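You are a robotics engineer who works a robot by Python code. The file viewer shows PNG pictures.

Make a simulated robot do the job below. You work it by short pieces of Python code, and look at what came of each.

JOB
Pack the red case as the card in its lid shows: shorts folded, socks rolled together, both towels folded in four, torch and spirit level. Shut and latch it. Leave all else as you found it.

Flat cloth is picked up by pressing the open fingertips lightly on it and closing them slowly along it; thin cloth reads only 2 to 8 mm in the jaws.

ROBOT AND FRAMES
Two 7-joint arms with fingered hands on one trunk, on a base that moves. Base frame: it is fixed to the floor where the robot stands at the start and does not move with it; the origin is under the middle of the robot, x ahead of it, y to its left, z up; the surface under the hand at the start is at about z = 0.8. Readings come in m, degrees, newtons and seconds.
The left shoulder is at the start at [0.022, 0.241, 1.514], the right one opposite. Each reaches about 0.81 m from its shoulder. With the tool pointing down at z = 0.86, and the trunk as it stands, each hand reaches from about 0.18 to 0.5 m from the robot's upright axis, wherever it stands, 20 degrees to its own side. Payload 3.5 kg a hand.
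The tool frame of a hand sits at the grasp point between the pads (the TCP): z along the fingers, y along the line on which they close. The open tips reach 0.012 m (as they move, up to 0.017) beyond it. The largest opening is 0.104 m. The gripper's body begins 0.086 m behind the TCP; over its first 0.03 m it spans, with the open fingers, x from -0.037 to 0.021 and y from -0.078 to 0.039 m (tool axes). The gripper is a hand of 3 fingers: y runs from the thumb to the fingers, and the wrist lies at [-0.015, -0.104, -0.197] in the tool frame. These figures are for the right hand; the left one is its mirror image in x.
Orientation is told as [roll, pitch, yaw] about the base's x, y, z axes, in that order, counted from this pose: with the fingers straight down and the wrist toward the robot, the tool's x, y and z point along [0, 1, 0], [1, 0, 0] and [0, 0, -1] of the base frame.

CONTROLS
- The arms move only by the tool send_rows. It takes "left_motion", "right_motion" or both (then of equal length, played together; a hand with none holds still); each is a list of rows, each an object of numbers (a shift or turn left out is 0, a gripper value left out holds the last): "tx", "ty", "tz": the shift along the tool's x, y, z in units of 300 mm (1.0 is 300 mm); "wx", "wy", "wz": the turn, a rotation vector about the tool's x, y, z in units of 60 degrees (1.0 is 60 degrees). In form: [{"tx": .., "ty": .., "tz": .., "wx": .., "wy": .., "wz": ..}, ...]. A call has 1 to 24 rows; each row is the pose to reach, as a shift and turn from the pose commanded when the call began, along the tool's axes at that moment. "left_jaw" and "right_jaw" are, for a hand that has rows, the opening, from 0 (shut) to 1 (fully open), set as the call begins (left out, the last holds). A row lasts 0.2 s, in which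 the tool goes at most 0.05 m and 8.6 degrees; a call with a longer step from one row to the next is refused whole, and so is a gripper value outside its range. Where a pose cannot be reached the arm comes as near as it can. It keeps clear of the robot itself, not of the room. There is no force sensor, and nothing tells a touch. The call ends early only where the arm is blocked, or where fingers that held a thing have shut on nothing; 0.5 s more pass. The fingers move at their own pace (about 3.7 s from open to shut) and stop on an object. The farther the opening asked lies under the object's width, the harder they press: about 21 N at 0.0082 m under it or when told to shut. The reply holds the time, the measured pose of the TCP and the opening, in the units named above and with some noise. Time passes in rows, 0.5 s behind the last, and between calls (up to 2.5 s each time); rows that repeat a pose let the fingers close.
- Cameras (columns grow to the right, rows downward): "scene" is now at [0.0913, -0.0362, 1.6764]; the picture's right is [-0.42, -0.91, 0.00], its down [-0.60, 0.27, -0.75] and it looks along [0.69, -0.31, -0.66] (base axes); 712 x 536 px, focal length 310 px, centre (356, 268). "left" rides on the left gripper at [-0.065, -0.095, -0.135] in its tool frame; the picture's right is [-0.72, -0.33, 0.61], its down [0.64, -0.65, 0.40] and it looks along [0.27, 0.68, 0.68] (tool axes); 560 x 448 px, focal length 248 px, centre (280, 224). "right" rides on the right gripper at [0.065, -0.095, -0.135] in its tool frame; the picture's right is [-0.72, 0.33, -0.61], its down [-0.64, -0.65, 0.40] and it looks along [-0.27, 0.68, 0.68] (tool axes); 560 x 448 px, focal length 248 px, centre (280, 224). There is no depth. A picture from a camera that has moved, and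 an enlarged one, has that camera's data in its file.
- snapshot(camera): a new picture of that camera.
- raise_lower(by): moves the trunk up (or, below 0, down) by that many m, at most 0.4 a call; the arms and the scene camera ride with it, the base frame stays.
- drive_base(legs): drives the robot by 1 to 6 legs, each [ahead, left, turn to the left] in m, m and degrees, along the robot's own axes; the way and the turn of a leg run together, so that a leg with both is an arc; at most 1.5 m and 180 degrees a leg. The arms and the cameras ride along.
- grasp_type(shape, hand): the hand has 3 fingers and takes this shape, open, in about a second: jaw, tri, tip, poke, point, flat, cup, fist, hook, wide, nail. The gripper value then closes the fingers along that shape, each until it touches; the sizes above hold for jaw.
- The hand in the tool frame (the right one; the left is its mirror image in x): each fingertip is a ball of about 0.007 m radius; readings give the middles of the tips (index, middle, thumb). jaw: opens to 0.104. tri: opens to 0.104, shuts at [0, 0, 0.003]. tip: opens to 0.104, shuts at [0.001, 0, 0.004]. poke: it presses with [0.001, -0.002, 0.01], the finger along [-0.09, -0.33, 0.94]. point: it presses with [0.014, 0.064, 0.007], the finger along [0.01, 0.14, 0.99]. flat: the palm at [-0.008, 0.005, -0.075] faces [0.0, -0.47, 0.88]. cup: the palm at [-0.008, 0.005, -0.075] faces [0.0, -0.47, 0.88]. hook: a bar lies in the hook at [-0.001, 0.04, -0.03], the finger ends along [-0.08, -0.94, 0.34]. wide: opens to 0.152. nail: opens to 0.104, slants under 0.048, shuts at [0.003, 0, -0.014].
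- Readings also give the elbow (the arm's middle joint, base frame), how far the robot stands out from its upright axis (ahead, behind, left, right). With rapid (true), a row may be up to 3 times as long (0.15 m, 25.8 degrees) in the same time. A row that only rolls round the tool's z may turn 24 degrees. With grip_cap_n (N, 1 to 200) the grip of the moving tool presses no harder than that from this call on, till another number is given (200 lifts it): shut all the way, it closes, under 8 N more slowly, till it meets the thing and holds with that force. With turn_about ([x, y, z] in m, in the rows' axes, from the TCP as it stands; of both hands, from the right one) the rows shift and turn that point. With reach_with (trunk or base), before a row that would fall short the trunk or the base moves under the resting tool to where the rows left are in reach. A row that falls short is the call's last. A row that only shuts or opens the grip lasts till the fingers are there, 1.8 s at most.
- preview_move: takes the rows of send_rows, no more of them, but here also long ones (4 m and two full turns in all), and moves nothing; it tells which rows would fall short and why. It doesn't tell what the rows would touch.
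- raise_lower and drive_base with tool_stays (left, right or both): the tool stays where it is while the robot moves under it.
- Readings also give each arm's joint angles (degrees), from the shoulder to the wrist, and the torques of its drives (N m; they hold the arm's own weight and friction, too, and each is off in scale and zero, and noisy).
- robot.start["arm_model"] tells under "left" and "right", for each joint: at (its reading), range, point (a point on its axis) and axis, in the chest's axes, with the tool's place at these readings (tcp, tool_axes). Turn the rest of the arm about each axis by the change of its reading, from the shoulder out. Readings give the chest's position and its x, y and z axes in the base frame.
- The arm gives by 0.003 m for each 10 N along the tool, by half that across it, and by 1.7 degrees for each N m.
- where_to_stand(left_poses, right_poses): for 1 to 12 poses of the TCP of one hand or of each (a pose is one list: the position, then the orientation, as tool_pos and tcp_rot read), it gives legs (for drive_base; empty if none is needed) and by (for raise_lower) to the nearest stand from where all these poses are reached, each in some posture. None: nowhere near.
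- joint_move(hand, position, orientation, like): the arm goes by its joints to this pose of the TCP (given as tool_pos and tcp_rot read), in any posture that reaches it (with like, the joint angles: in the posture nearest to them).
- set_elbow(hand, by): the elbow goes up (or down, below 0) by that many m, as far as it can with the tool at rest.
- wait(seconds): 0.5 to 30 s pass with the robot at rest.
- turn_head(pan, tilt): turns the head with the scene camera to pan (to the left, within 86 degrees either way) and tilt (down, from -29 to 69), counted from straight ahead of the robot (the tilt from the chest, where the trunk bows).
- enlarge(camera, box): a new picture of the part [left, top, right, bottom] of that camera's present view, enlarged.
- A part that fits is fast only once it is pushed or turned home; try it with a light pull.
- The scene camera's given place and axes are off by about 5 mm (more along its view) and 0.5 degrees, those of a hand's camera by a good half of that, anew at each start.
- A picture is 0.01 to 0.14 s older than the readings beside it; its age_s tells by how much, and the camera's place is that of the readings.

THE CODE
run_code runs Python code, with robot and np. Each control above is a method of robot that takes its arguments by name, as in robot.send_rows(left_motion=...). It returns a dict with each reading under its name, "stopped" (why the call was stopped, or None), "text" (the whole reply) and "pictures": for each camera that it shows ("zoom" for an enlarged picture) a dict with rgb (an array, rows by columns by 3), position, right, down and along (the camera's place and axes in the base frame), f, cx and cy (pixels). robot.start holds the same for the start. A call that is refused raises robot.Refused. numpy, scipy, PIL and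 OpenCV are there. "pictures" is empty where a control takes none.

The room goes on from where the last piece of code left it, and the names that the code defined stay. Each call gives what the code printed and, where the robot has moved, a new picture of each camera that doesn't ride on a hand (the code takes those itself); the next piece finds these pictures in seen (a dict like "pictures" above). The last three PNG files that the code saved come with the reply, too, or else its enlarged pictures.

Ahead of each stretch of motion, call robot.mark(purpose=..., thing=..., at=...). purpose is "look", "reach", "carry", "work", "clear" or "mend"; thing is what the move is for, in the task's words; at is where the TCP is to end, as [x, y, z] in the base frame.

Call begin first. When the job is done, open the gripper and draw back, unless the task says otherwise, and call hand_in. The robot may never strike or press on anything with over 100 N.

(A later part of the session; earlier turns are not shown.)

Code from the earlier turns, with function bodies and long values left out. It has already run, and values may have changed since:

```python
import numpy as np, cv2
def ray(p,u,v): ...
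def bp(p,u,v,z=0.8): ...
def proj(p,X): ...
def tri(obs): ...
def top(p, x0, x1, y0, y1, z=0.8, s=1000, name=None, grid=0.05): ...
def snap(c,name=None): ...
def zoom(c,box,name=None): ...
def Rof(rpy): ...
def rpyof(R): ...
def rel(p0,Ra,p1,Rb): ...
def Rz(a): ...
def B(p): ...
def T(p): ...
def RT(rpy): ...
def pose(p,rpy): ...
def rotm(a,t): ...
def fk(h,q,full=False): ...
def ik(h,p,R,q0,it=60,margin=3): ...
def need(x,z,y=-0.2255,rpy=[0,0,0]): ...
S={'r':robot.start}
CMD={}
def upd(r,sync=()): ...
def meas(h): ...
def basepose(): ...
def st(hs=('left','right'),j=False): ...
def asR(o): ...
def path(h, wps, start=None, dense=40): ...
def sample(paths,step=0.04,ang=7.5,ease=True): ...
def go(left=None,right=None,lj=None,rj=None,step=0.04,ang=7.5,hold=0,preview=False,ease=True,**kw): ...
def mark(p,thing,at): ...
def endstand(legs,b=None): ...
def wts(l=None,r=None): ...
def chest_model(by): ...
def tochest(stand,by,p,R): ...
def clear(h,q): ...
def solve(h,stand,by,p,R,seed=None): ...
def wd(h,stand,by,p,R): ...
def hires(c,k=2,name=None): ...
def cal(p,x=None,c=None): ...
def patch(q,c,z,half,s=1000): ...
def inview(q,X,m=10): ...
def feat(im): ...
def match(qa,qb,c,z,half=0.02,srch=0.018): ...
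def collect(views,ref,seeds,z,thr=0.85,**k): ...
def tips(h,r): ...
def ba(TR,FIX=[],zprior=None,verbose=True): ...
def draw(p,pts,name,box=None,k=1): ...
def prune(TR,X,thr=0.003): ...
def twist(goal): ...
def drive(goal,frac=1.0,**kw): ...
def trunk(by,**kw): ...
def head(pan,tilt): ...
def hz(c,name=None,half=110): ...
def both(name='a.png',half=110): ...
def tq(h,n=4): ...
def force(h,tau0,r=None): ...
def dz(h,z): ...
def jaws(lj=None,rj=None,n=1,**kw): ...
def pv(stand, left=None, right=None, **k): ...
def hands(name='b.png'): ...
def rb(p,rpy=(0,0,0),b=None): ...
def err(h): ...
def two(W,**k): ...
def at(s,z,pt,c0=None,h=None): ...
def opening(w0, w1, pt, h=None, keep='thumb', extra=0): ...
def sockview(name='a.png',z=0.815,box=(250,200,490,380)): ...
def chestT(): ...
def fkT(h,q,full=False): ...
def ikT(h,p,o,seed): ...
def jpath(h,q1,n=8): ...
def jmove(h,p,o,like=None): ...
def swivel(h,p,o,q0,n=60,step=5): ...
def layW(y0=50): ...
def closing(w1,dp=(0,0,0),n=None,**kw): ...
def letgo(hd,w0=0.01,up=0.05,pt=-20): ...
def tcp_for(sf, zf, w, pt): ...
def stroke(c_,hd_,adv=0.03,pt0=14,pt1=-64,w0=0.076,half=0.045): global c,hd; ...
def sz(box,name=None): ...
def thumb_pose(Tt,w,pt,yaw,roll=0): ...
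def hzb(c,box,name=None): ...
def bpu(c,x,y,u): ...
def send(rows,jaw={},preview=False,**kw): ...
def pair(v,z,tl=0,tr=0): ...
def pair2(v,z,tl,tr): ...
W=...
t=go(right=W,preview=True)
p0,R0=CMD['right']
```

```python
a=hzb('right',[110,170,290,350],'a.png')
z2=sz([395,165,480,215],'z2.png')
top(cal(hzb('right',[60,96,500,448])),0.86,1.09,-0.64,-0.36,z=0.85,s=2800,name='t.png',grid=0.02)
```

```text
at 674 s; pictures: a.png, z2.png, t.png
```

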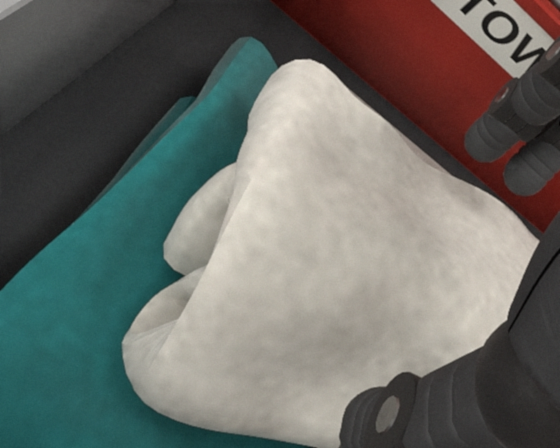

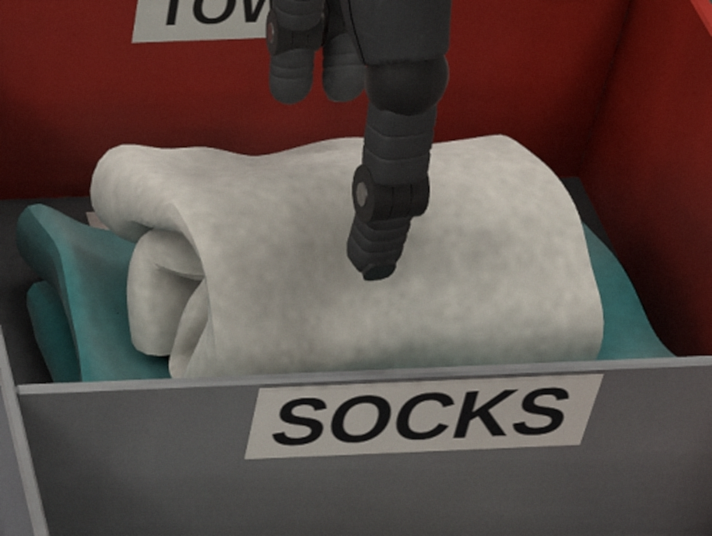

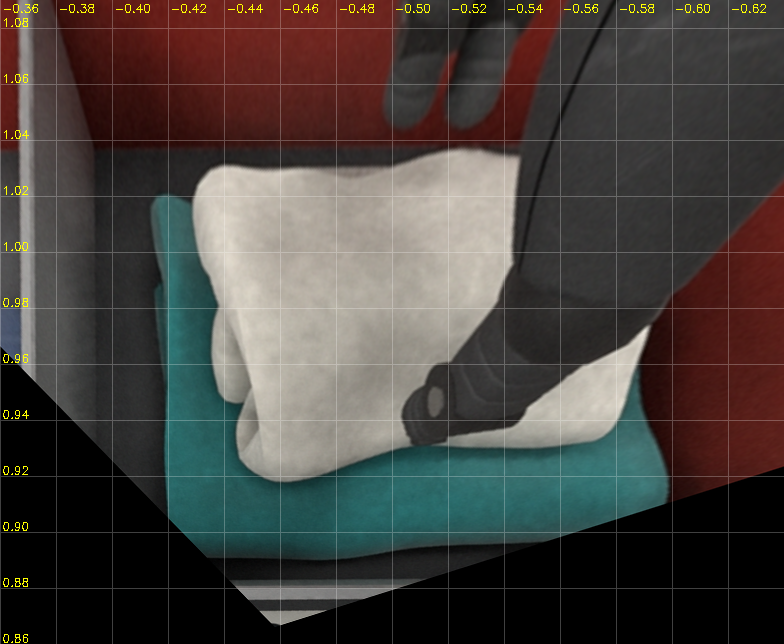

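```python
c1,ca=cal(z2),cal(a)
print('B tip',tri([(c1,135,350),(ca,165,258)]))
print('B tip2',tri([(c1,168,355),(ca,185,273)]))
print('A',tri([(c1,112,150),(ca,295,61)]))
print('top tube crease',tri([(c1,180,205),(ca,249,178)]))
print('kink top',tri([(c1,205,282),(ca,178,322)]))
print('kink front',tri([(c1,172,372),(ca,124,345)]))
b=hzb('right',[60,96,500,448],'b.png'); cb=cal(b)
for z in (0.835,0.845,0.855): print(z,'front edge',bp(cb,200,324,z),bp(cb,300,379,z),bp(cb,125,310,z))
z3=sz([370,140,510,245]); 
for u in (0.98,1.0,1.02): print(u,bpu(c1,350,138,u),bpu(c1,500,135,u))
```

```text
B tip (array([ 0.9551, -0.4392,  0.8306]), [array([6.2, 1.6]), array([-3.9, -6. ])])
B tip2 (array([ 0.9546, -0.448 ,  0.8292]), [array([0.3, 0.1]), array([-0.2, -0.2])])
A (array([ 1.005 , -0.4322,  0.8722]), [array([-1.8, -1.3]), array([0.5, 2.4])])
top tube crease (array([ 0.9611, -0.4437,  0.8816]), [array([-4.8, -1.7]), array([3.1, 5.9])])
kink top (array([ 0.9292, -0.4491,  0.8756]), [array([4.2, 0.5]), array([-3.7, -4.6])])
kink front (array([ 0.9283, -0.4447,  0.8428]), [array([7. , 1.1]), array([-5.6, -7. ])])
0.835 front edge [ 0.934  -0.5084  0.835 ] [ 0.9385 -0.5859  0.835 ] [ 0.9212 -0.4693  0.835 ]
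0.845 front edge [ 0.9314 -0.5044  0.845 ] [ 0.9356 -0.5777  0.845 ] [ 0.9193 -0.4674  0.845 ]
0.855 front edge [ 0.9288 -0.5004  0.855 ] [ 0.9328 -0.5695  0.855 ] [ 0.9174 -0.4656  0.855 ]
0.98 [ 0.98   -0.5002  0.8898] [ 0.98   -0.5472  0.8891]
1.0 [ 1.     -0.5074  0.8765] [ 1.     -0.5558  0.8757]
1.02 [ 1.02   -0.5146  0.8631] [ 1.02   -0.5643  0.8623]
at 674 s; pictures: b.png
```

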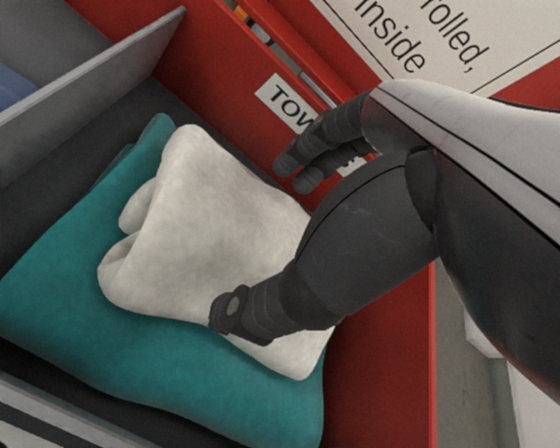

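```python
st('lr',j=True) if False else None
p1=sz([370,140,510,245],'a.png')
p2=hzb('right',[60,96,500,448],'b.png')
print(meas('right'))
```

```text
(array([ 0.9752, -0.497 ,  0.8896]), array([[ 0.0017,  1.    ,  0.0017],
       [ 1.    , -0.0017, -0.    ],
       [ 0.    ,  0.0017, -1.    ]]))
at 674 s; pictures: a.png, b.png
```

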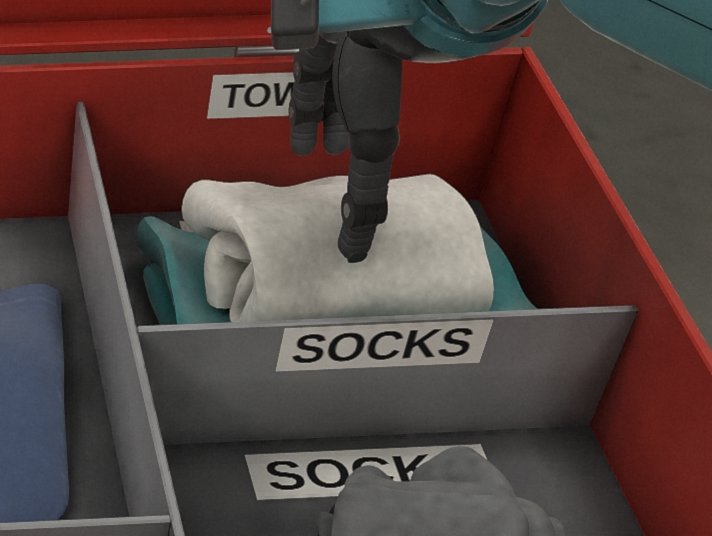

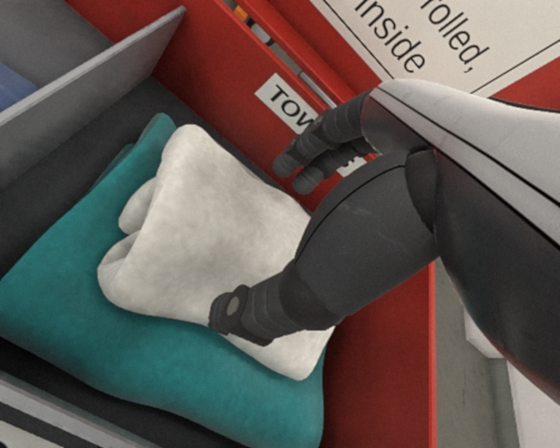

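```python
print(tips('right',S['r']))
```

```text
[[ 1.02   -0.4908  0.8857]
 [ 1.0189 -0.5088  0.8852]
 [ 0.9291 -0.497   0.8862]]
at 674 s; pictures: none, as the robot has not moved
```

```python
c1,c2=cal(p1),cal(p2)
for x,y in[(100,275),(120,305),(170,320),(205,325),(255,355),(303,379),(325,350)]:
    print((x,y),[bp(c2,x,y,z).round(3) for z in(0.83,0.845,0.86)])
print('teal front')
for x,y in[(5,300),(60,360),(130,395),(200,420),(260,445)]:
    print((x,y),[bp(c2,x,y,z).round(3) for z in(0.815,0.825)])
print(tri([(c1,190,190),(c2,183,128)]))
print(tri([(c1,213,303),(c2,121,224)]))
print(tri([(c1,240,235),(c2,128,250)]))
print(tri([(c1,236,318),(c2,100,272)]))
print(tri([(c1,143,220),(c2,163,115)]))
pl=snap('left','c.png')
```

```text
(100, 275) [array([ 0.929, -0.45 ,  0.83 ]), array([ 0.926, -0.448,  0.845]), array([ 0.923, -0.447,  0.86 ])]
(120, 305) [array([ 0.923, -0.467,  0.83 ]), array([ 0.92 , -0.464,  0.845]), array([ 0.917, -0.462,  0.86 ])]
(170, 320) [array([ 0.929, -0.494,  0.83 ]), array([ 0.926, -0.489,  0.845]), array([ 0.922, -0.484,  0.86 ])]
(205, 325) [array([ 0.936, -0.513,  0.83 ]), array([ 0.932, -0.507,  0.845]), array([ 0.928, -0.501,  0.86 ])]
(255, 355) [array([ 0.937, -0.552,  0.83 ]), array([ 0.933, -0.543,  0.845]), array([ 0.929, -0.533,  0.86 ])]
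(303, 379) [array([ 0.941, -0.592,  0.83 ]), array([ 0.937, -0.58 ,  0.845]), array([ 0.932, -0.567,  0.86 ])]
(325, 350) [array([ 0.965, -0.606,  0.83 ]), array([ 0.959, -0.592,  0.845]), array([ 0.952, -0.578,  0.86 ])]
teal front
(5, 300) [array([ 0.904, -0.424,  0.815]), array([ 0.903, -0.425,  0.825])]
(60, 360) [array([ 0.894, -0.461,  0.815]), array([ 0.894, -0.46 ,  0.825])]
(130, 395) [array([ 0.895, -0.5  ,  0.815]), array([ 0.894, -0.496,  0.825])]
(200, 420) [array([ 0.899, -0.542,  0.815]), array([ 0.899, -0.537,  0.825])]
(260, 445) [array([ 0.902, -0.585,  0.815]), array([ 0.901, -0.578,  0.825])]
(array([ 1.0077, -0.4313,  0.8661]), [array([0., 0.]), array([-0. , -0.1])])
(array([ 0.9557, -0.4401,  0.8317]), [array([1.7, 0.5]), array([-0.9, -1.4])])
(array([ 0.9276, -0.4432,  0.8933]), [array([8.4, 1.1]), array([-7. , -8.8])])
(array([ 0.9278, -0.4462,  0.8435]), [array([3.1, 0.5]), array([-2.1, -2.6])])
(array([ 1.0347, -0.4141,  0.8294]), [array([0.4, 0.3]), array([-0.1, -0.4])])
at 674 s; pictures: c.png
```

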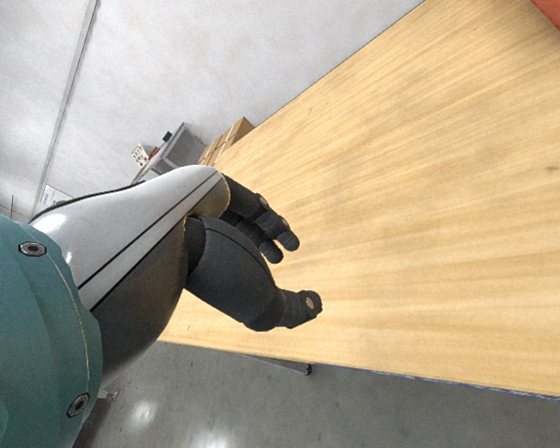

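```python
mark('mend','white towel',(0.941,-0.505,0.85))
ok=go(right=[((0.960,-0.501,0.899),[0,-3,0]),((0.942,-0.505,0.897),[0,-7,0]),((0.941,-0.505,0.880),[0,-7,0]),((0.941,-0.505,0.851),[0,-7,0])],rj=0.038,step=0.010)
st(('right',),j=True); print(tips('right',S['r']))
p1=sz([370,140,510,245],'a.png')
p2=hzb('right',[60,96,500,448],'b.png')
```

```text
right T [ 0.9419 -0.5047  0.8535] rpy [-0.3 -7.2 -0.2] err mm [0.9 0.3 2.5] w 0.0384
   q [11.9, 80.1, -26.6, 77.4, 43.3, -34.9, 60.1] tq [5.04, 15.46, 5.28, 0.98, 0.07, 0.06, 0.03] elbow [ 0.5833 -0.6304  1.147 ]
t 676.0 base [ 0.1584 -0.2917 40.9   ] chest z 1.2121
[[ 0.9691 -0.4985  0.8533]
 [ 0.9685 -0.5159  0.8537]
 [ 0.916  -0.5042  0.8479]]
at 676 s; pictures: scene, a.png, b.png
```

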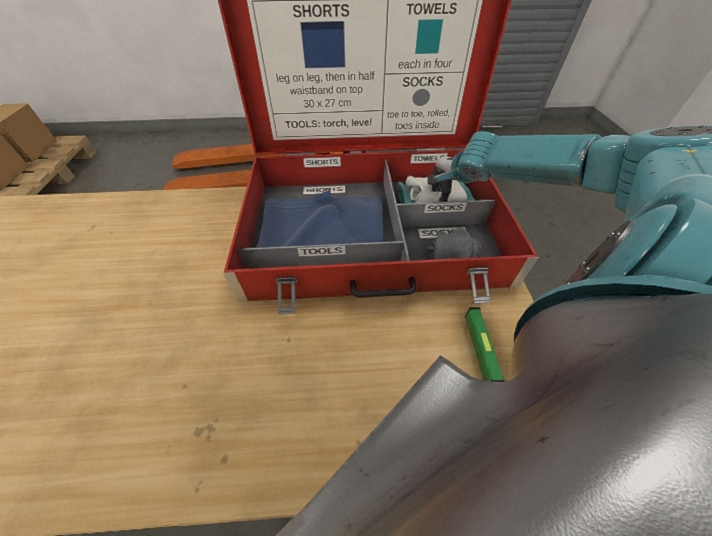

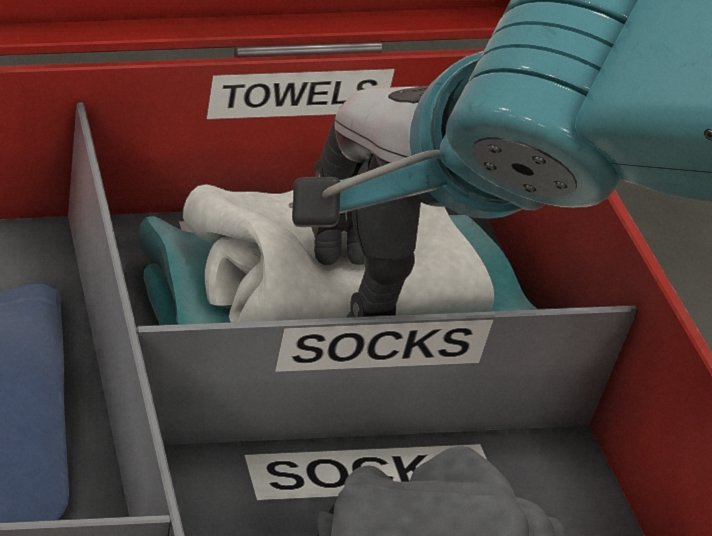

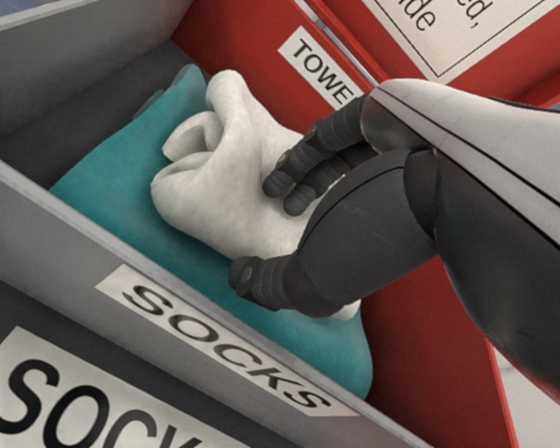

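```python
st(('right',))
ok=closing(0.0,dp=(0.010,0,0.001),grip_cap_n=18)
st(('right',))
p1=sz([370,140,510,245],'a.png')
p2=hzb('right',[60,96,500,448],'b.png')
```

```text
right T [ 0.9419 -0.5047  0.8535] rpy [-0.3 -7.2 -0.2] err mm [0.9 0.3 2.5] w 0.0384
t 676.0 base [ 0.1584 -0.2917 40.9   ] chest z 1.2121
right T [ 0.9513 -0.5049  0.8548] rpy [-0.3 -7.1 -0.2] err mm [0.3 0.1 2.8] w 0.004
t 678.5 base [ 0.1583 -0.2917 40.9   ] chest z 1.212
at 679 s; pictures: scene, a.png, b.png
```

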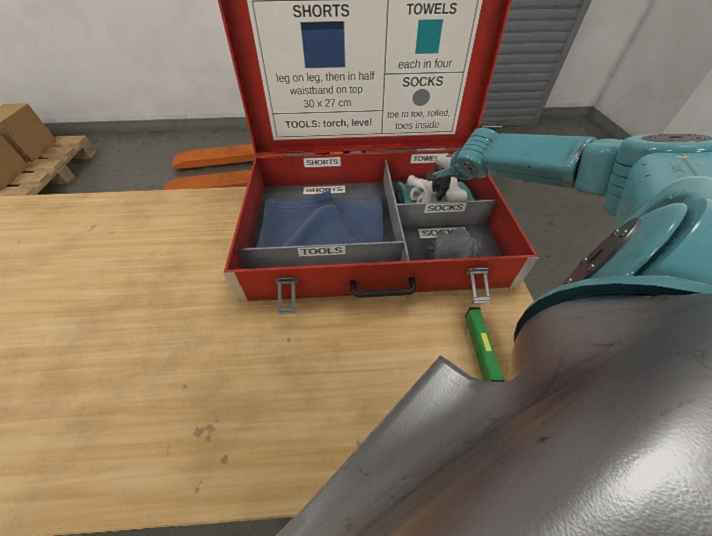

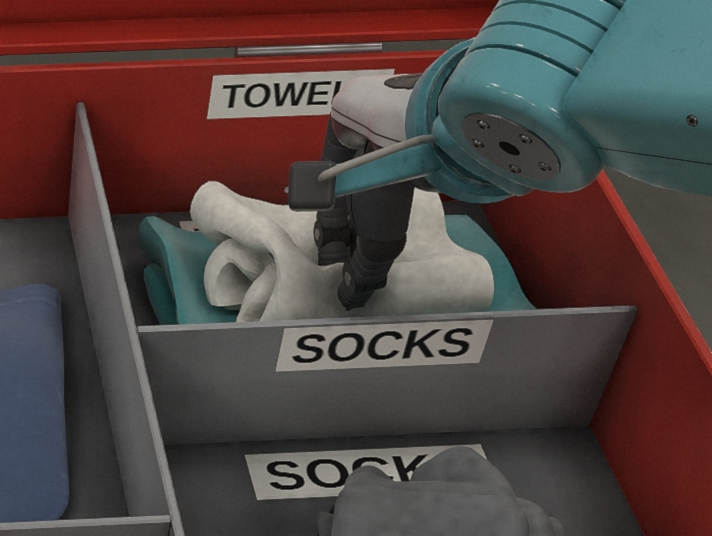

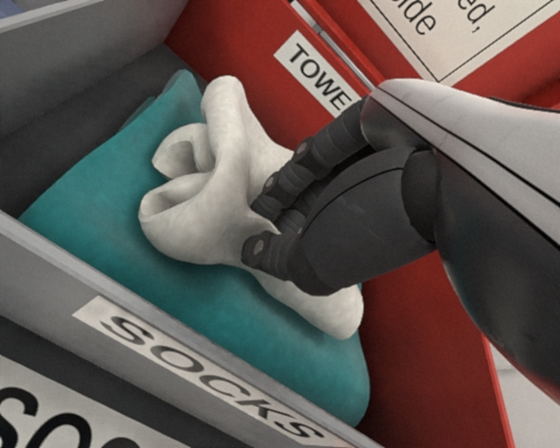

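```python
mark('mend','white towel',(0.965,-0.505,0.935))
ok=go(right=[((0.955,-0.505,0.89),[0,-7,0]),((0.965,-0.505,0.935),[0,-7,0])],step=0.015)
st(('right',))
p1=sz([370,120,510,225],'a.png')
p2=hzb('right',[60,96,500,448],'b.png')
```

```text
right T [ 0.9656 -0.505   0.9355] rpy [-0.3 -6.9 -0.1] err mm [0.6 0.  0.5] w 0.0017
t 680.9 base [ 0.1584 -0.2917 40.9   ] chest z 1.212
at 681 s; pictures: scene, a.png, b.png
```

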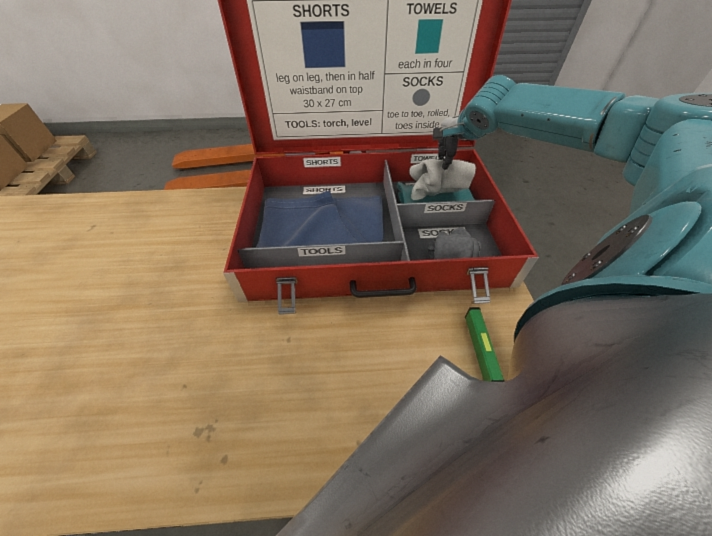

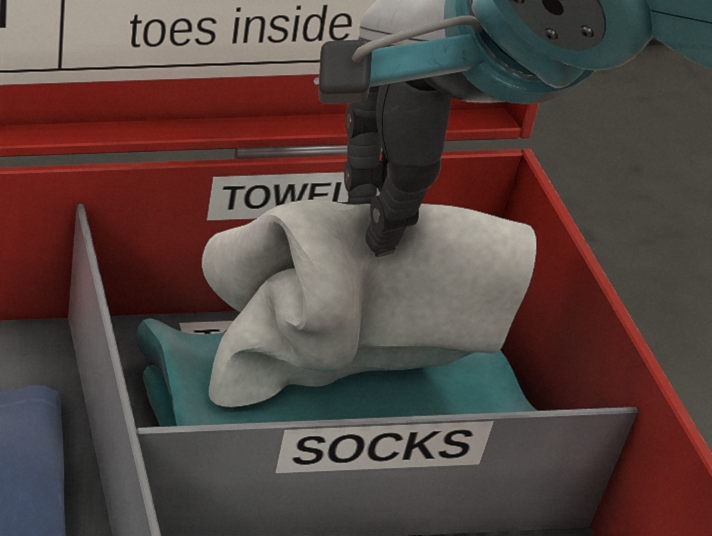

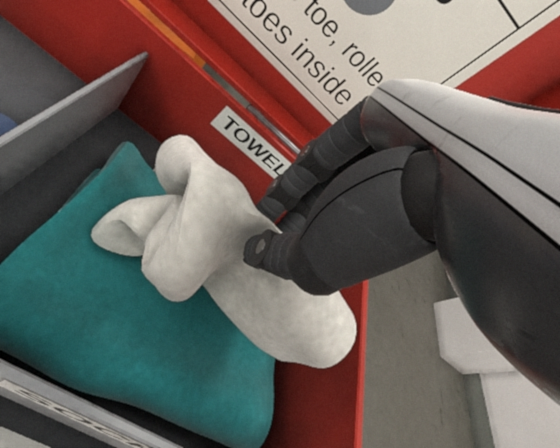

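```python
c1,c2=cal(p1),cal(p2)
for n,a,b in[('B left',(213,398),(93,236)),('A left',(205,255),(170,139)),('F left',(312,330),(152,278)),('F left2',(345,365),(178,299)),('right',(503,348),(320,366)),('right top',(535,230),(355,325))]:
    print(n,tri([(c1,*a),(c2,*b)]))
for x,y in[(370,348),(430,348),(500,350),(360,374),(420,368),(470,355)]:
    print((x,y),[bpu(c1,x,y,u).round(3) for u in(0.94,0.96,0.98,1.0)])
```

```text
B left (array([ 0.9581, -0.441 ,  0.8338]), [array([2.9, 1.1]), array([-1.2, -2.2])])
A left (array([ 1.0172, -0.4381,  0.8825]), [array([-1.4, -1.2]), array([0.2, 1.4])])
F left (array([ 0.9299, -0.4753,  0.8948]), [array([1.6, 0.1]), array([-1.1, -1.2])])
F left2 (array([ 0.9404, -0.5004,  0.8658]), [array([ 2.9, -0.3]), array([-1.9, -1.5])])
right (array([ 0.9376, -0.5834,  0.8862]), [array([ 20.8, -20.2]), array([-21.6,  -0.2])])
right top (array([ 0.954 , -0.5811,  0.9302]), [array([ 0.2, -0.2]), array([-0.2,  0. ])])
(370, 348) [array([ 0.94 , -0.509,  0.876]), array([ 0.96 , -0.517,  0.861]), array([ 0.98 , -0.525,  0.847]), array([ 1.   , -0.533,  0.832])]
(430, 348) [array([ 0.94 , -0.54 ,  0.875]), array([ 0.96 , -0.549,  0.86 ]), array([ 0.98 , -0.558,  0.845]), array([ 1.   , -0.566,  0.831])]
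(500, 350) [array([ 0.94 , -0.576,  0.872]), array([ 0.96 , -0.586,  0.857]), array([ 0.98 , -0.596,  0.842]), array([ 1.   , -0.606,  0.828])]
(360, 374) [array([ 0.94 , -0.508,  0.86 ]), array([ 0.96 , -0.515,  0.845]), array([ 0.98 , -0.523,  0.83 ]), array([ 1.   , -0.531,  0.815])]
(420, 368) [array([ 0.94 , -0.538,  0.863]), array([ 0.96 , -0.547,  0.848]), array([ 0.98 , -0.555,  0.832]), array([ 1.   , -0.564,  0.817])]
(470, 355) [array([ 0.94 , -0.562,  0.869]), array([ 0.96 , -0.571,  0.855]), array([ 0.98 , -0.581,  0.84 ]), array([ 1.   , -0.59 ,  0.825])]
at 681 s; pictures: none, as the robot has not moved
```

```python
mark('mend','white towel',(0.955,-0.505,1.02))
print(go(right=[((0.955,-0.505,1.02),[0,-7,0])],preview=True))
ok=go(right=[((0.955,-0.505,1.02),[0,-7,0])],step=0.02)
st(('right',))
p1=sz([370,100,530,220],'a.png')
p2=hzb('right',[60,96,500,448],'b.png')
```

```text
every row is in reach
right T [ 0.9546 -0.5048  1.0202] rpy [-0.3 -6.9 -0.1] err mm [-0.4  0.2  0.2] w 0.0017
t 682.8 base [ 0.1583 -0.2917 40.9   ] chest z 1.212
at 683 s; pictures: scene, a.png, b.png
```

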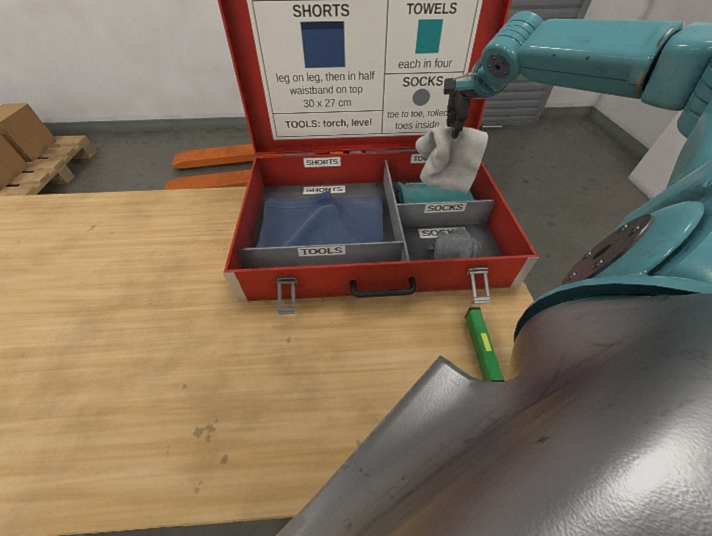

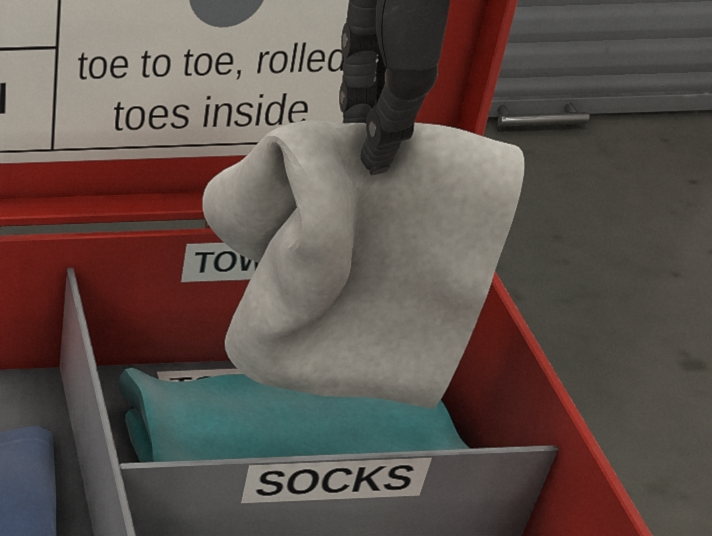

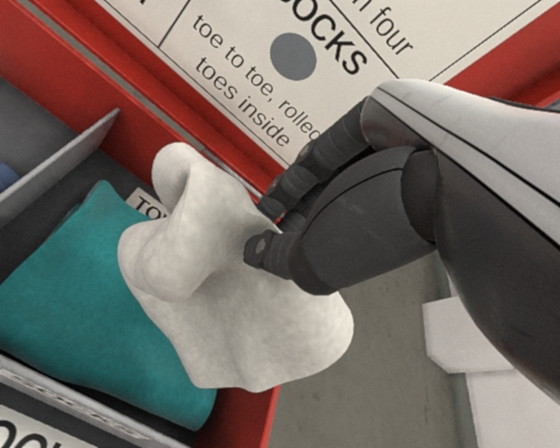

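```python
print({k:S['r'][k] for k in S['r'] if 'out' in k or 'stand' in k or 'chest' in k})
v0=-0.25
for su,sv in[(-0.10,-0.25),(-0.15,-0.25),(-0.20,-0.25),(-0.25,-0.25),(-0.15,-0.15)]:
  for by in(-0.3,-0.21):
    stn=(su,sv,0); o=[]
    for h,p,rp in[('right',(0.43,v0-.04,0.815),[25,-4,0]),('left',(0.43,v0+.04,0.815),[-25,-4,0]),('right',(0.28,v0-.04,0.98),[25,-4,0]),('left',(0.28,v0+.04,0.98),[-25,-4,0]),('right',(0.28,v0,0.805),[0,-60,0]),('right',(0.22,v0,0.83),[0,-60,0]),('right',(0.28,v0,0.805),[0,-75,0]),('right',(0.47,v0,0.83),[0,-15,0])]:
        q,d=solve(h,stn,by,np.array(p),rp); o.append(('ok' if q is not None else 'NO')+'%.2f'%d)
    print(stn,by,o)
```

```text
{"right joints allow a turn about the tool's z of": [100.0, -70.0], 'stands out': [0.52, 0.24, 0.58, 0.73], 'chest position': [0.2416, -0.2164, 1.212], 'chest axes': [[0.5999, 0.7906, -0.1225], [-0.7966, 0.6045, 0.0], [0.0741, 0.0976, 0.9925]]}
(-0.1, -0.25, 0) -0.3 ['ok0.43', 'ok0.43', 'NO0.24', 'NO0.24', 'NO0.47', 'NO0.44', 'NO0.52', 'ok0.48']
(-0.1, -0.25, 0) -0.21 ['ok0.50', 'ok0.50', 'NO0.29', 'ok0.29', 'NO0.55', 'NO0.52', 'NO0.60', 'ok0.54']
(-0.15, -0.25, 0) -0.3 ['ok0.48', 'ok0.48', 'NO0.28', 'ok0.28', 'NO0.48', 'NO0.44', 'NO0.53', 'ok0.51']
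(-0.15, -0.25, 0) -0.21 ['ok0.54', 'ok0.54', 'ok0.33', 'ok0.33', 'NO0.56', 'NO0.53', 'NO0.62', 'ok0.57']
(-0.2, -0.25, 0) -0.3 ['ok0.52', 'ok0.52', 'ok0.33', 'ok0.33', 'NO0.50', 'NO0.46', 'NO0.55', 'ok0.55']
(-0.2, -0.25, 0) -0.21 ['NO0.58', 'NO0.58', 'ok0.37', 'ok0.37', 'NO0.58', 'NO0.54', 'NO0.63', 'NO0.61']
(-0.25, -0.25, 0) -0.3 ['ok0.56', 'ok0.56', 'ok0.37', 'ok0.37', 'NO0.52', 'NO0.47', 'NO0.57', 'NO0.60']
(-0.25, -0.25, 0) -0.21 ['NO0.62', 'NO0.62', 'ok0.42', 'ok0.42', 'NO0.60', 'NO0.56', 'NO0.65', 'NO0.65']
(-0.15, -0.15, 0) -0.3 ['ok0.46', 'ok0.51', 'ok0.26', 'ok0.33', 'NO0.44', 'NO0.40', 'NO0.50', 'ok0.48']
(-0.15, -0.15, 0) -0.21 ['ok0.53', 'ok0.57', 'ok0.31', 'ok0.37', 'NO0.53', 'NO0.49', 'NO0.59', 'ok0.54']
at 683 s; pictures: none, as the robot has not moved
```

```python
for j in robot.start['arm_model']['right']['joints'] if isinstance(robot.start['arm_model']['right'],dict) and 'joints' in robot.start['arm_model']['right'] else [robot.start['arm_model']['right']]: print(j)
for su,sv in[(-0.15,-0.25),(-0.22,-0.25),(-0.2,-0.1)]:
  for by in(-0.41,-0.3):
    stn=(su,sv,0); o=[]
    for pt in(-35,-45,-52,-60):
      for yw in(0,25):
        q,d=solve('right',stn,by,np.array((0.28,-0.25,0.805)),[0,pt,yw]); o.append(f'{pt}/{yw}:'+('ok' if q is not None else 'NO'))
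    print(stn,by,o)
for pt in(-45,-60):
    print(pt,pv((-0.2,-0.25,0),right=[((0.28,-0.25,0.805),[0,pt,0])],step=0.2,ang=30))
```

```text
{'at': [-5.58, 26.13, 5.33, 85.52, 32.37, -45.83, -9.36], 'range': [[-66.0, 170.0], [-23.0, 147.0], [-147.0, 147.0], [2.0, 144.0], [-164.0, 164.0], [-115.0, 115.0], [-172.0, 172.0]], 'point': [[0.02, -0.1735, 0.0], [0.02, -0.2405, 0.0], [0.0121, -0.2804, -0.0808], [0.0223, -0.3758, -0.2711], [0.1053, -0.3987, -0.3078], [0.2918, -0.4209, -0.3316], [0.3251, -0.4209, -0.3753]], 'axis': [[0.0, -1.0, 0.0], [-0.9953, 0.0, 0.0972], [-0.0873, -0.4405, -0.8935], [-0.0497, -0.8939, 0.4455], [0.9851, -0.1175, -0.1257], [-0.1302, -0.9866, -0.0984], [0.6058, -0.0006, -0.7956]], 'slides': [False, False, False, False, False, False, False], 'tcp': [0.3972, -0.4059, -0.5283], 'tool_axes': [[0.0008, 1.0, -0.0001], [1.0, -0.0008, 0.005], [0.005, -0.0001, -1.0]]}
(-0.15, -0.25, 0) -0.41 ['-35/0:NO', '-35/25:NO', '-45/0:NO', '-45/25:NO', '-52/0:NO', '-52/25:NO', '-60/0:NO', '-60/25:NO']
(-0.15, -0.25, 0) -0.3 ['-35/0:NO', '-35/25:NO', '-45/0:NO', '-45/25:NO', '-52/0:NO', '-52/25:NO', '-60/0:NO', '-60/25:ok']
(-0.22, -0.25, 0) -0.41 ['-35/0:NO', '-35/25:ok', '-45/0:NO', '-45/25:ok', '-52/0:NO', '-52/25:ok', '-60/0:NO', '-60/25:NO']
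(-0.22, -0.25, 0) -0.3 ['-35/0:NO', '-35/25:ok', '-45/0:NO', '-45/25:ok', '-52/0:NO', '-52/25:ok', '-60/0:NO', '-60/25:ok']
(-0.2, -0.1, 0) -0.41 ['-35/0:ok', '-35/25:ok', '-45/0:ok', '-45/25:ok', '-52/0:NO', '-52/25:ok', '-60/0:NO', '-60/25:ok']
(-0.2, -0.1, 0) -0.3 ['-35/0:ok', '-35/25:ok', '-45/0:NO', '-45/25:ok', '-52/0:NO', '-52/25:ok', '-60/0:NO', '-60/25:ok']
-45 every row is in reach
-60 every row is in reach
at 684 s; pictures: scene
```

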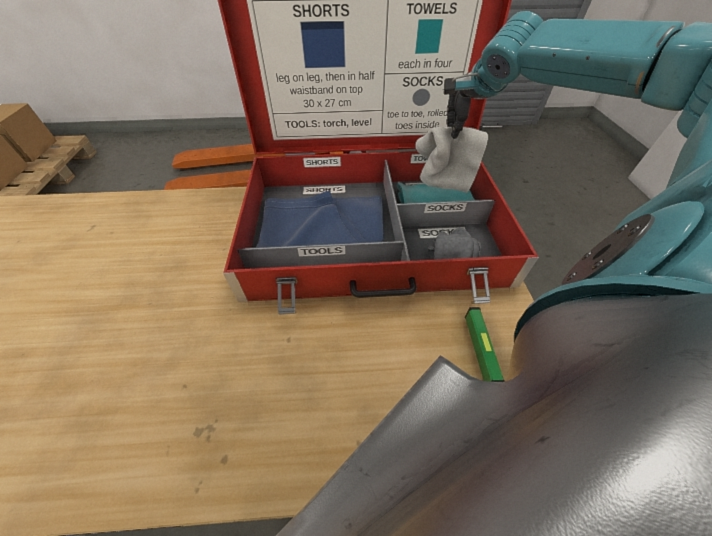

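```python
mark('look','floor behind the robot',CMD['right'][0])
head(86,50)
ps=snap('scene')
top(cal(ps),-1.2,0.6,-0.9,0.9,z=0.0,s=400,name='a.png',grid=0.2)
stn=(-0.18,-0.18,0); v0=-0.25
print(pv(stn,left=[((0.43,v0+.04,0.815),[-25,-4,0]),((0.28,v0+.04,0.98),[-25,-4,0])],right=[((0.43,v0-.04,0.815),[25,-4,0]),((0.28,v0-.04,0.98),[25,-4,0])],step=0.1,ang=20))
print(pv(stn,right=[((0.40,v0,0.9),[0,-10,0]),((0.22,v0,0.84),[0,-60,0]),((0.28,v0,0.805),[0,-60,0])],step=0.1,ang=20))
```

```text
Traceback (most recent call last):
  File "code246", line 4, in <module>
    top(cal(ps),-1.2,0.6,-0.9,0.9,z=0.0,s=400,name='a.png',grid=0.2)
        ~~~^^^^
  File "code17", line 4, in cal
    c=c or p['cam']; x=CAL[c] if x is None else x
           ~^^^^^^^
KeyError: 'cam'
at 687 s; pictures: scene
```

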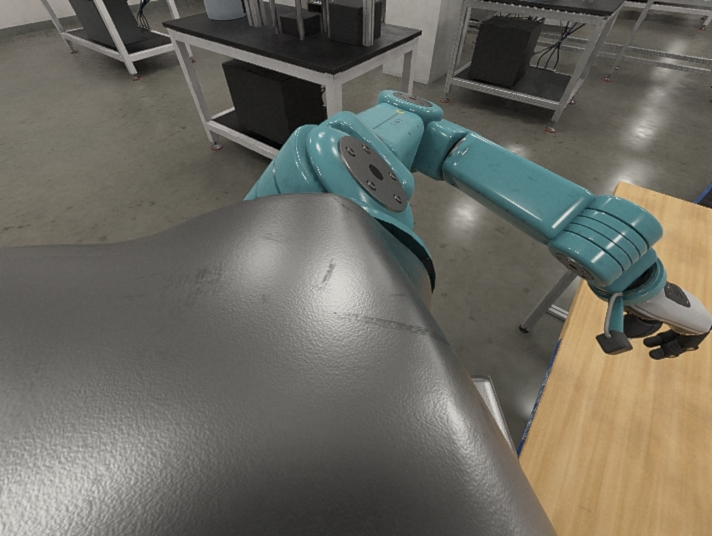

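```python
stn=(-0.18,-0.18,0); v0=-0.25
print(pv(stn,left=[((0.43,v0+.04,0.815),[-25,-4,0]),((0.28,v0+.04,0.98),[-25,-4,0])],right=[((0.43,v0-.04,0.815),[25,-4,0]),((0.28,v0-.04,0.98),[25,-4,0])],step=0.1,ang=20))
print(pv(stn,right=[((0.40,v0,0.9),[0,-10,0]),((0.22,v0,0.84),[0,-60,0]),((0.28,v0,0.805),[0,-60,0])],step=0.1,ang=20))
print(twist(stn))
st()
```

```text
every row is in reach
every row is in reach
[ -0.2841   0.2277 -40.9   ]
left T [0.3459 0.2003 0.9557] rpy [ -0.2 -10.1  31.7] err mm [-0.2 -0.2  0. ] w 0.0359
right T [ 0.9547 -0.5048  1.0204] rpy [-0.3 -6.9 -0.1] err mm [-0.3  0.2  0.4] w 0.0017
t 686.8 base [ 0.1584 -0.2917 40.9   ] chest z 1.212
at 687 s; pictures: scene
```

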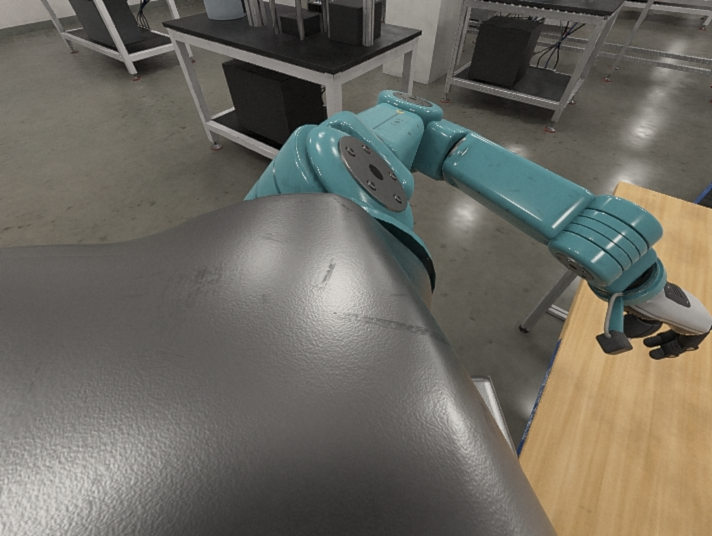

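```python
mark('mend','white towel',(0.32,-0.25,1.03))
head(-5,52)
W=[((0.93,-0.50,1.10),[0,-7,0]),((0.78,-0.30,1.10),[0,-7,20]),rb((0.50,-0.07,1.06),[0,-7,0])]
print(go(right=W,preview=True))
ok=go(right=W,step=0.04)
if ok: drive((-0.18,-0.18,0))
p1=sz([250,150,530,360],'a.png')
p2=hzb('right',[60,96,500,448],'b.png')
```

```text
every row is in reach
left T [0.2864 0.0585 0.9553] rpy [ -0.2 -10.  -10.2] err mm [0. 0. 0.] w 0.0359
right T [ 0.3171 -0.2611  1.0598] rpy [-0.2 -7.  -0.8] err mm [0. 0. 0.] w 0.0
t 697.2 base [-0.1808 -0.181  -0.9   ] chest z 1.2128
at 698 s; pictures: scene, a.png, b.png
```

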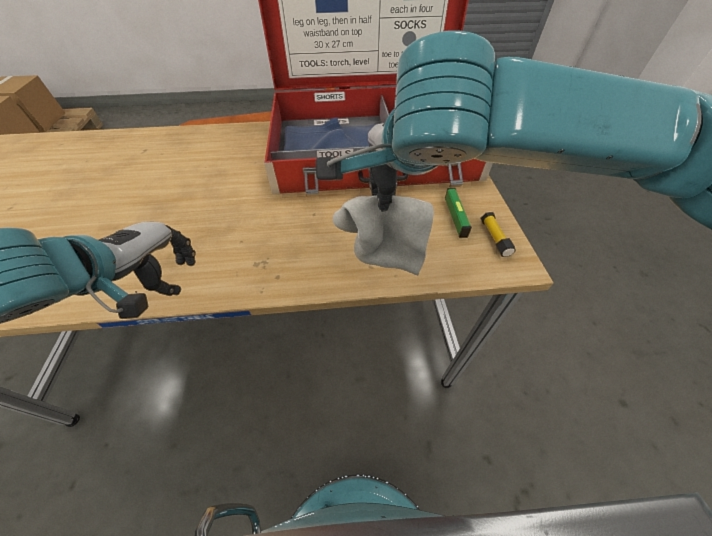

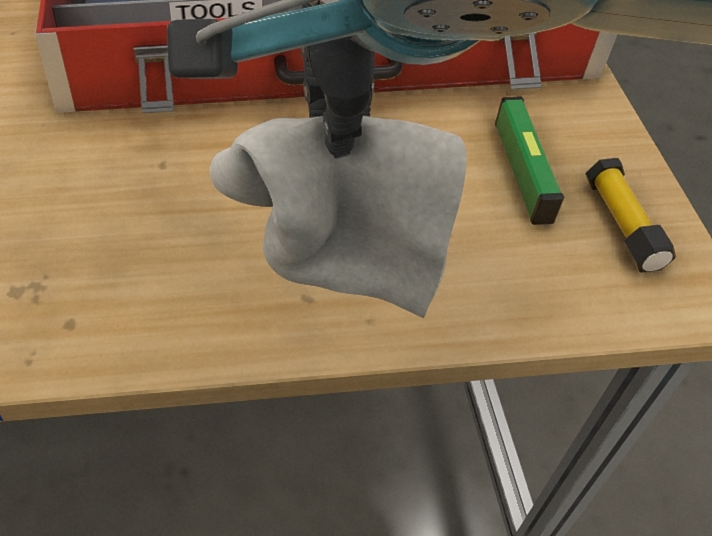

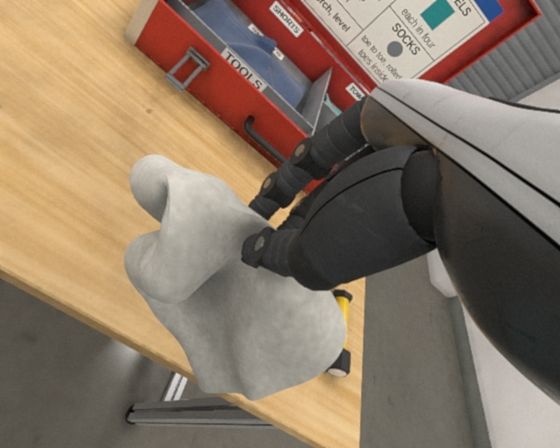

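```python
mark('mend','white towel',(0.45,-0.25,0.825))
W=[((0.262,-0.255,0.98),[0,-5,0]),((0.258,-0.252,0.897),[0,-5,0]),((0.32,-0.25,0.897),[0,-12,0]),((0.42,-0.25,0.897),[0,-25,0])]
print(go(right=W,preview=True))
ok=go(right=W,step=0.025)
st(('right',))
p1=sz([270,160,490,325],'a.png')
p2=hzb('right',[60,96,500,448],'b.png')
pl=snap('left','c.png')
```

```text
every row is in reach
right T [ 0.4193 -0.2494  0.8972] rpy [  0.  -24.9   0.1] err mm [-0.7  0.6  0.2] w 0.0
t 701.0 base [-0.1812 -0.1808 -0.9   ] chest z 1.2122
at 702 s; pictures: scene, a.png, b.png, c.png
```

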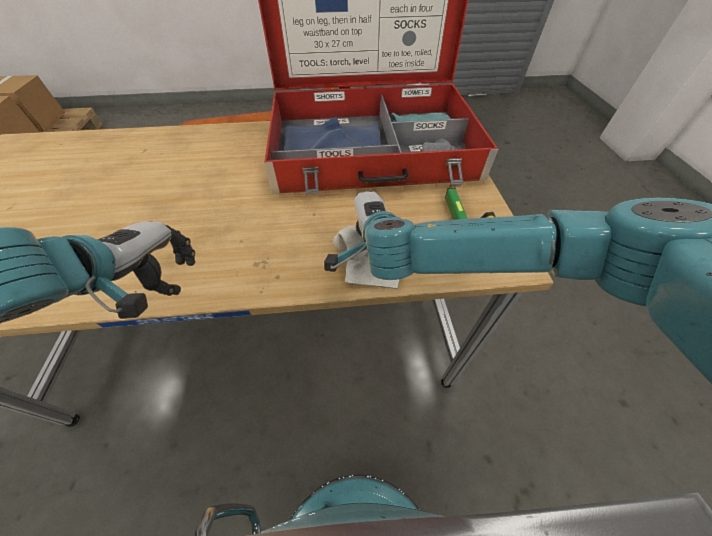

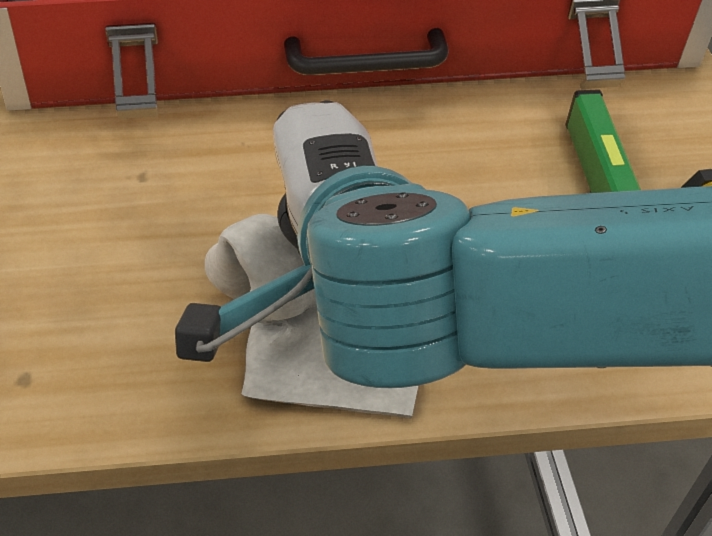

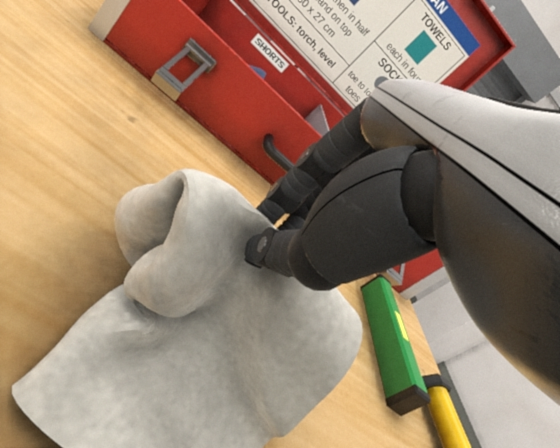

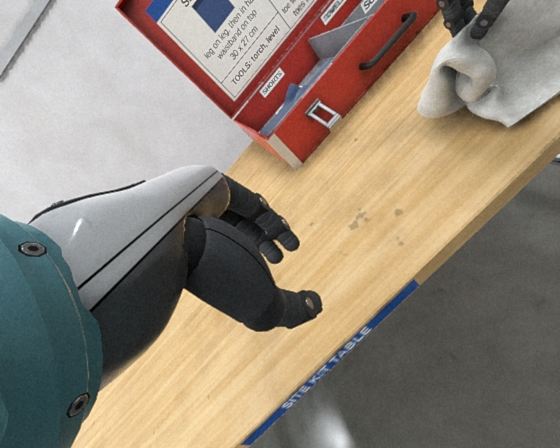

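```python
W=[((0.425,-0.25,0.865),[0,-25,0]),((0.43,-0.25,0.832),[0,-15,0])]
ok=go(right=W,step=0.012)
p3=hzb('left',[340,0,560,176],'c.png')
mark('clear','white towel',(0.47,-0.33,0.92))
ok=ok and opening(0.0,0.04,-15,keep='thumb')
ok=ok and go(right=[((0.455,-0.255,0.89),[5,-12,0]),((0.46,-0.33,0.93),[20,-6,0])],rj=0.04,step=0.03)
st(('right',))
p1=sz([270,160,490,325],'a.png')
p2=hzb('left',[340,0,560,176],'b.png')
```

```text
right T [ 0.4594 -0.3293  0.9306] rpy [20.  -6.4 -0. ] err mm [-0.6  0.7  0.6] w 0.0399
t 707.5 base [-0.1812 -0.1808 -0.9   ] chest z 1.2125
at 708 s; pictures: scene, c.png, a.png, b.png
```

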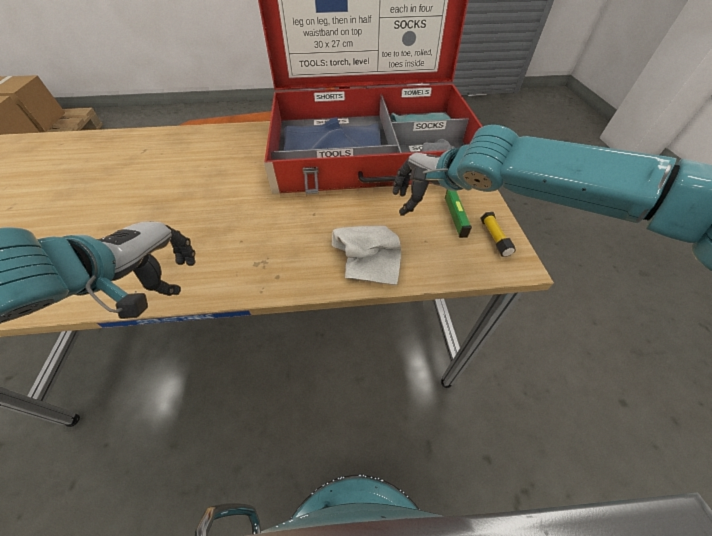

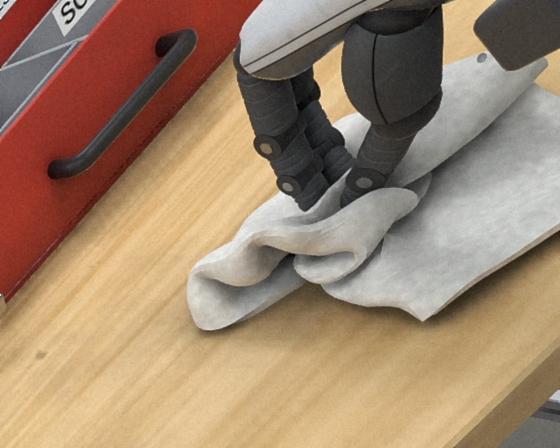

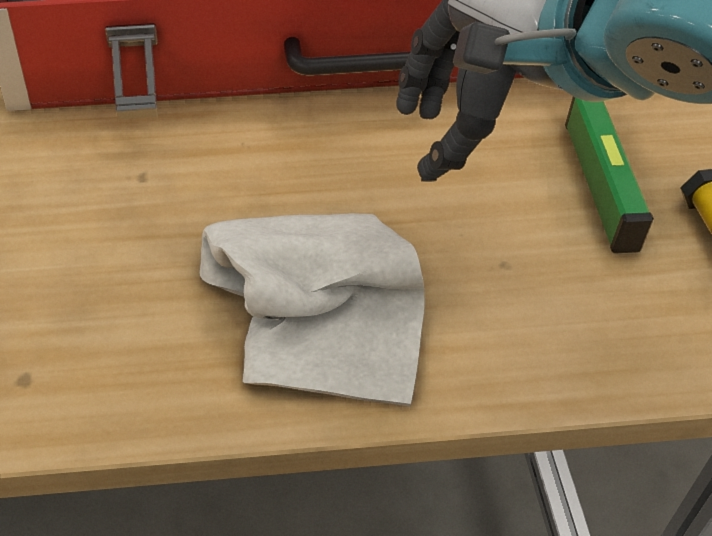

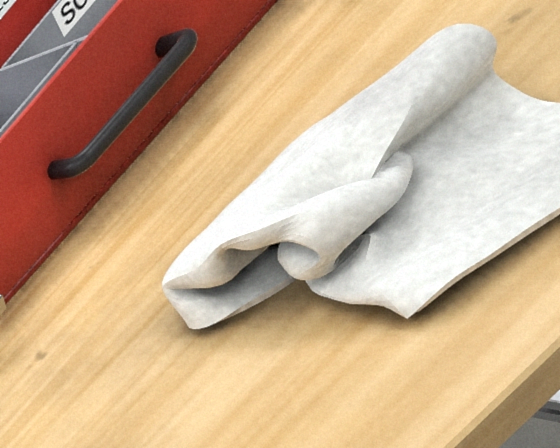

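```python
p1=sz([325,215,415,290],'a.png')
c1=cal(p1)
top(c1,0.28,0.52,-0.36,-0.12,z=0.807,s=2500,name='b.png',grid=0.02)
p2=hzb('right',[0,150,372,448],'c.png')
```

```text
at 708 s; pictures: a.png, b.png, c.png
```

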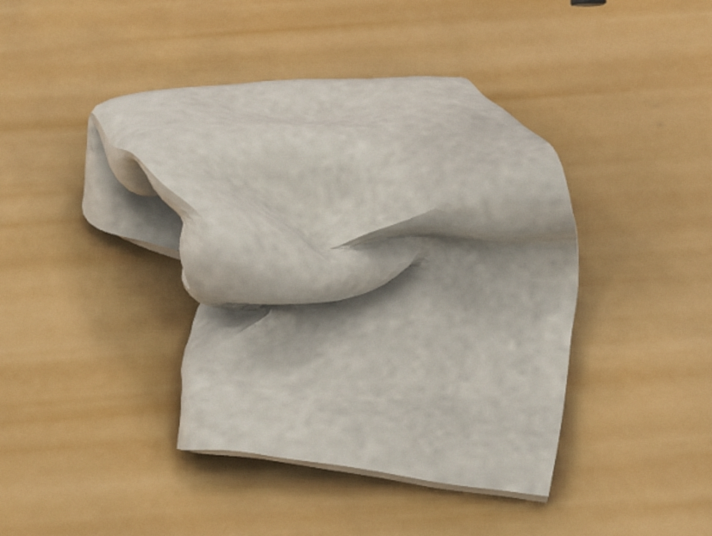

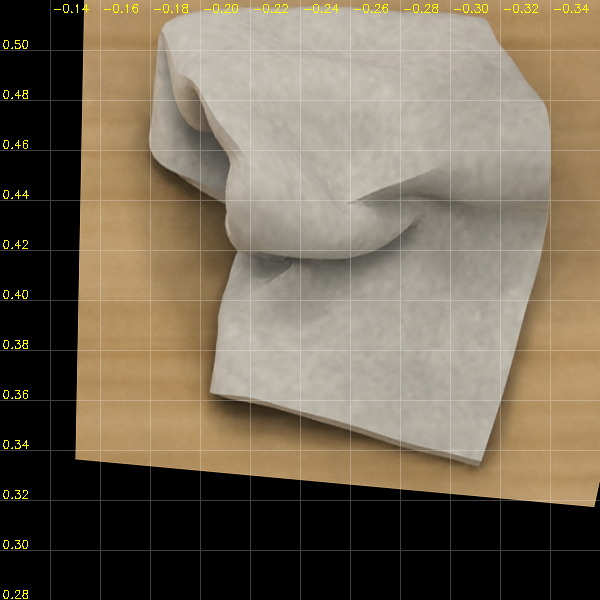

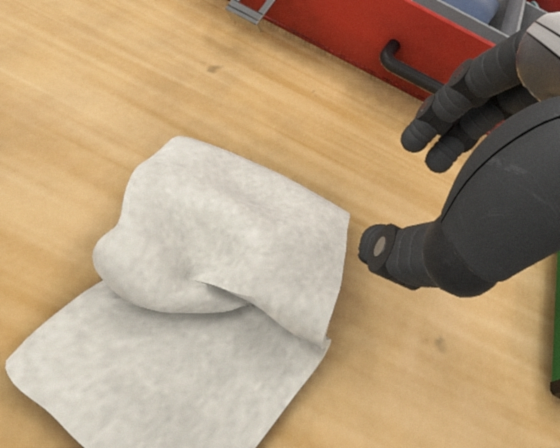

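```python
pa=hzb('left',[470,60,560,132],'a.png')
pb=hzb('left',[400,70,490,142],'b.png')
pc=sz([340,255,405,290],'c.png')
```

```text
at 708 s; pictures: a.png, b.png, c.png
```

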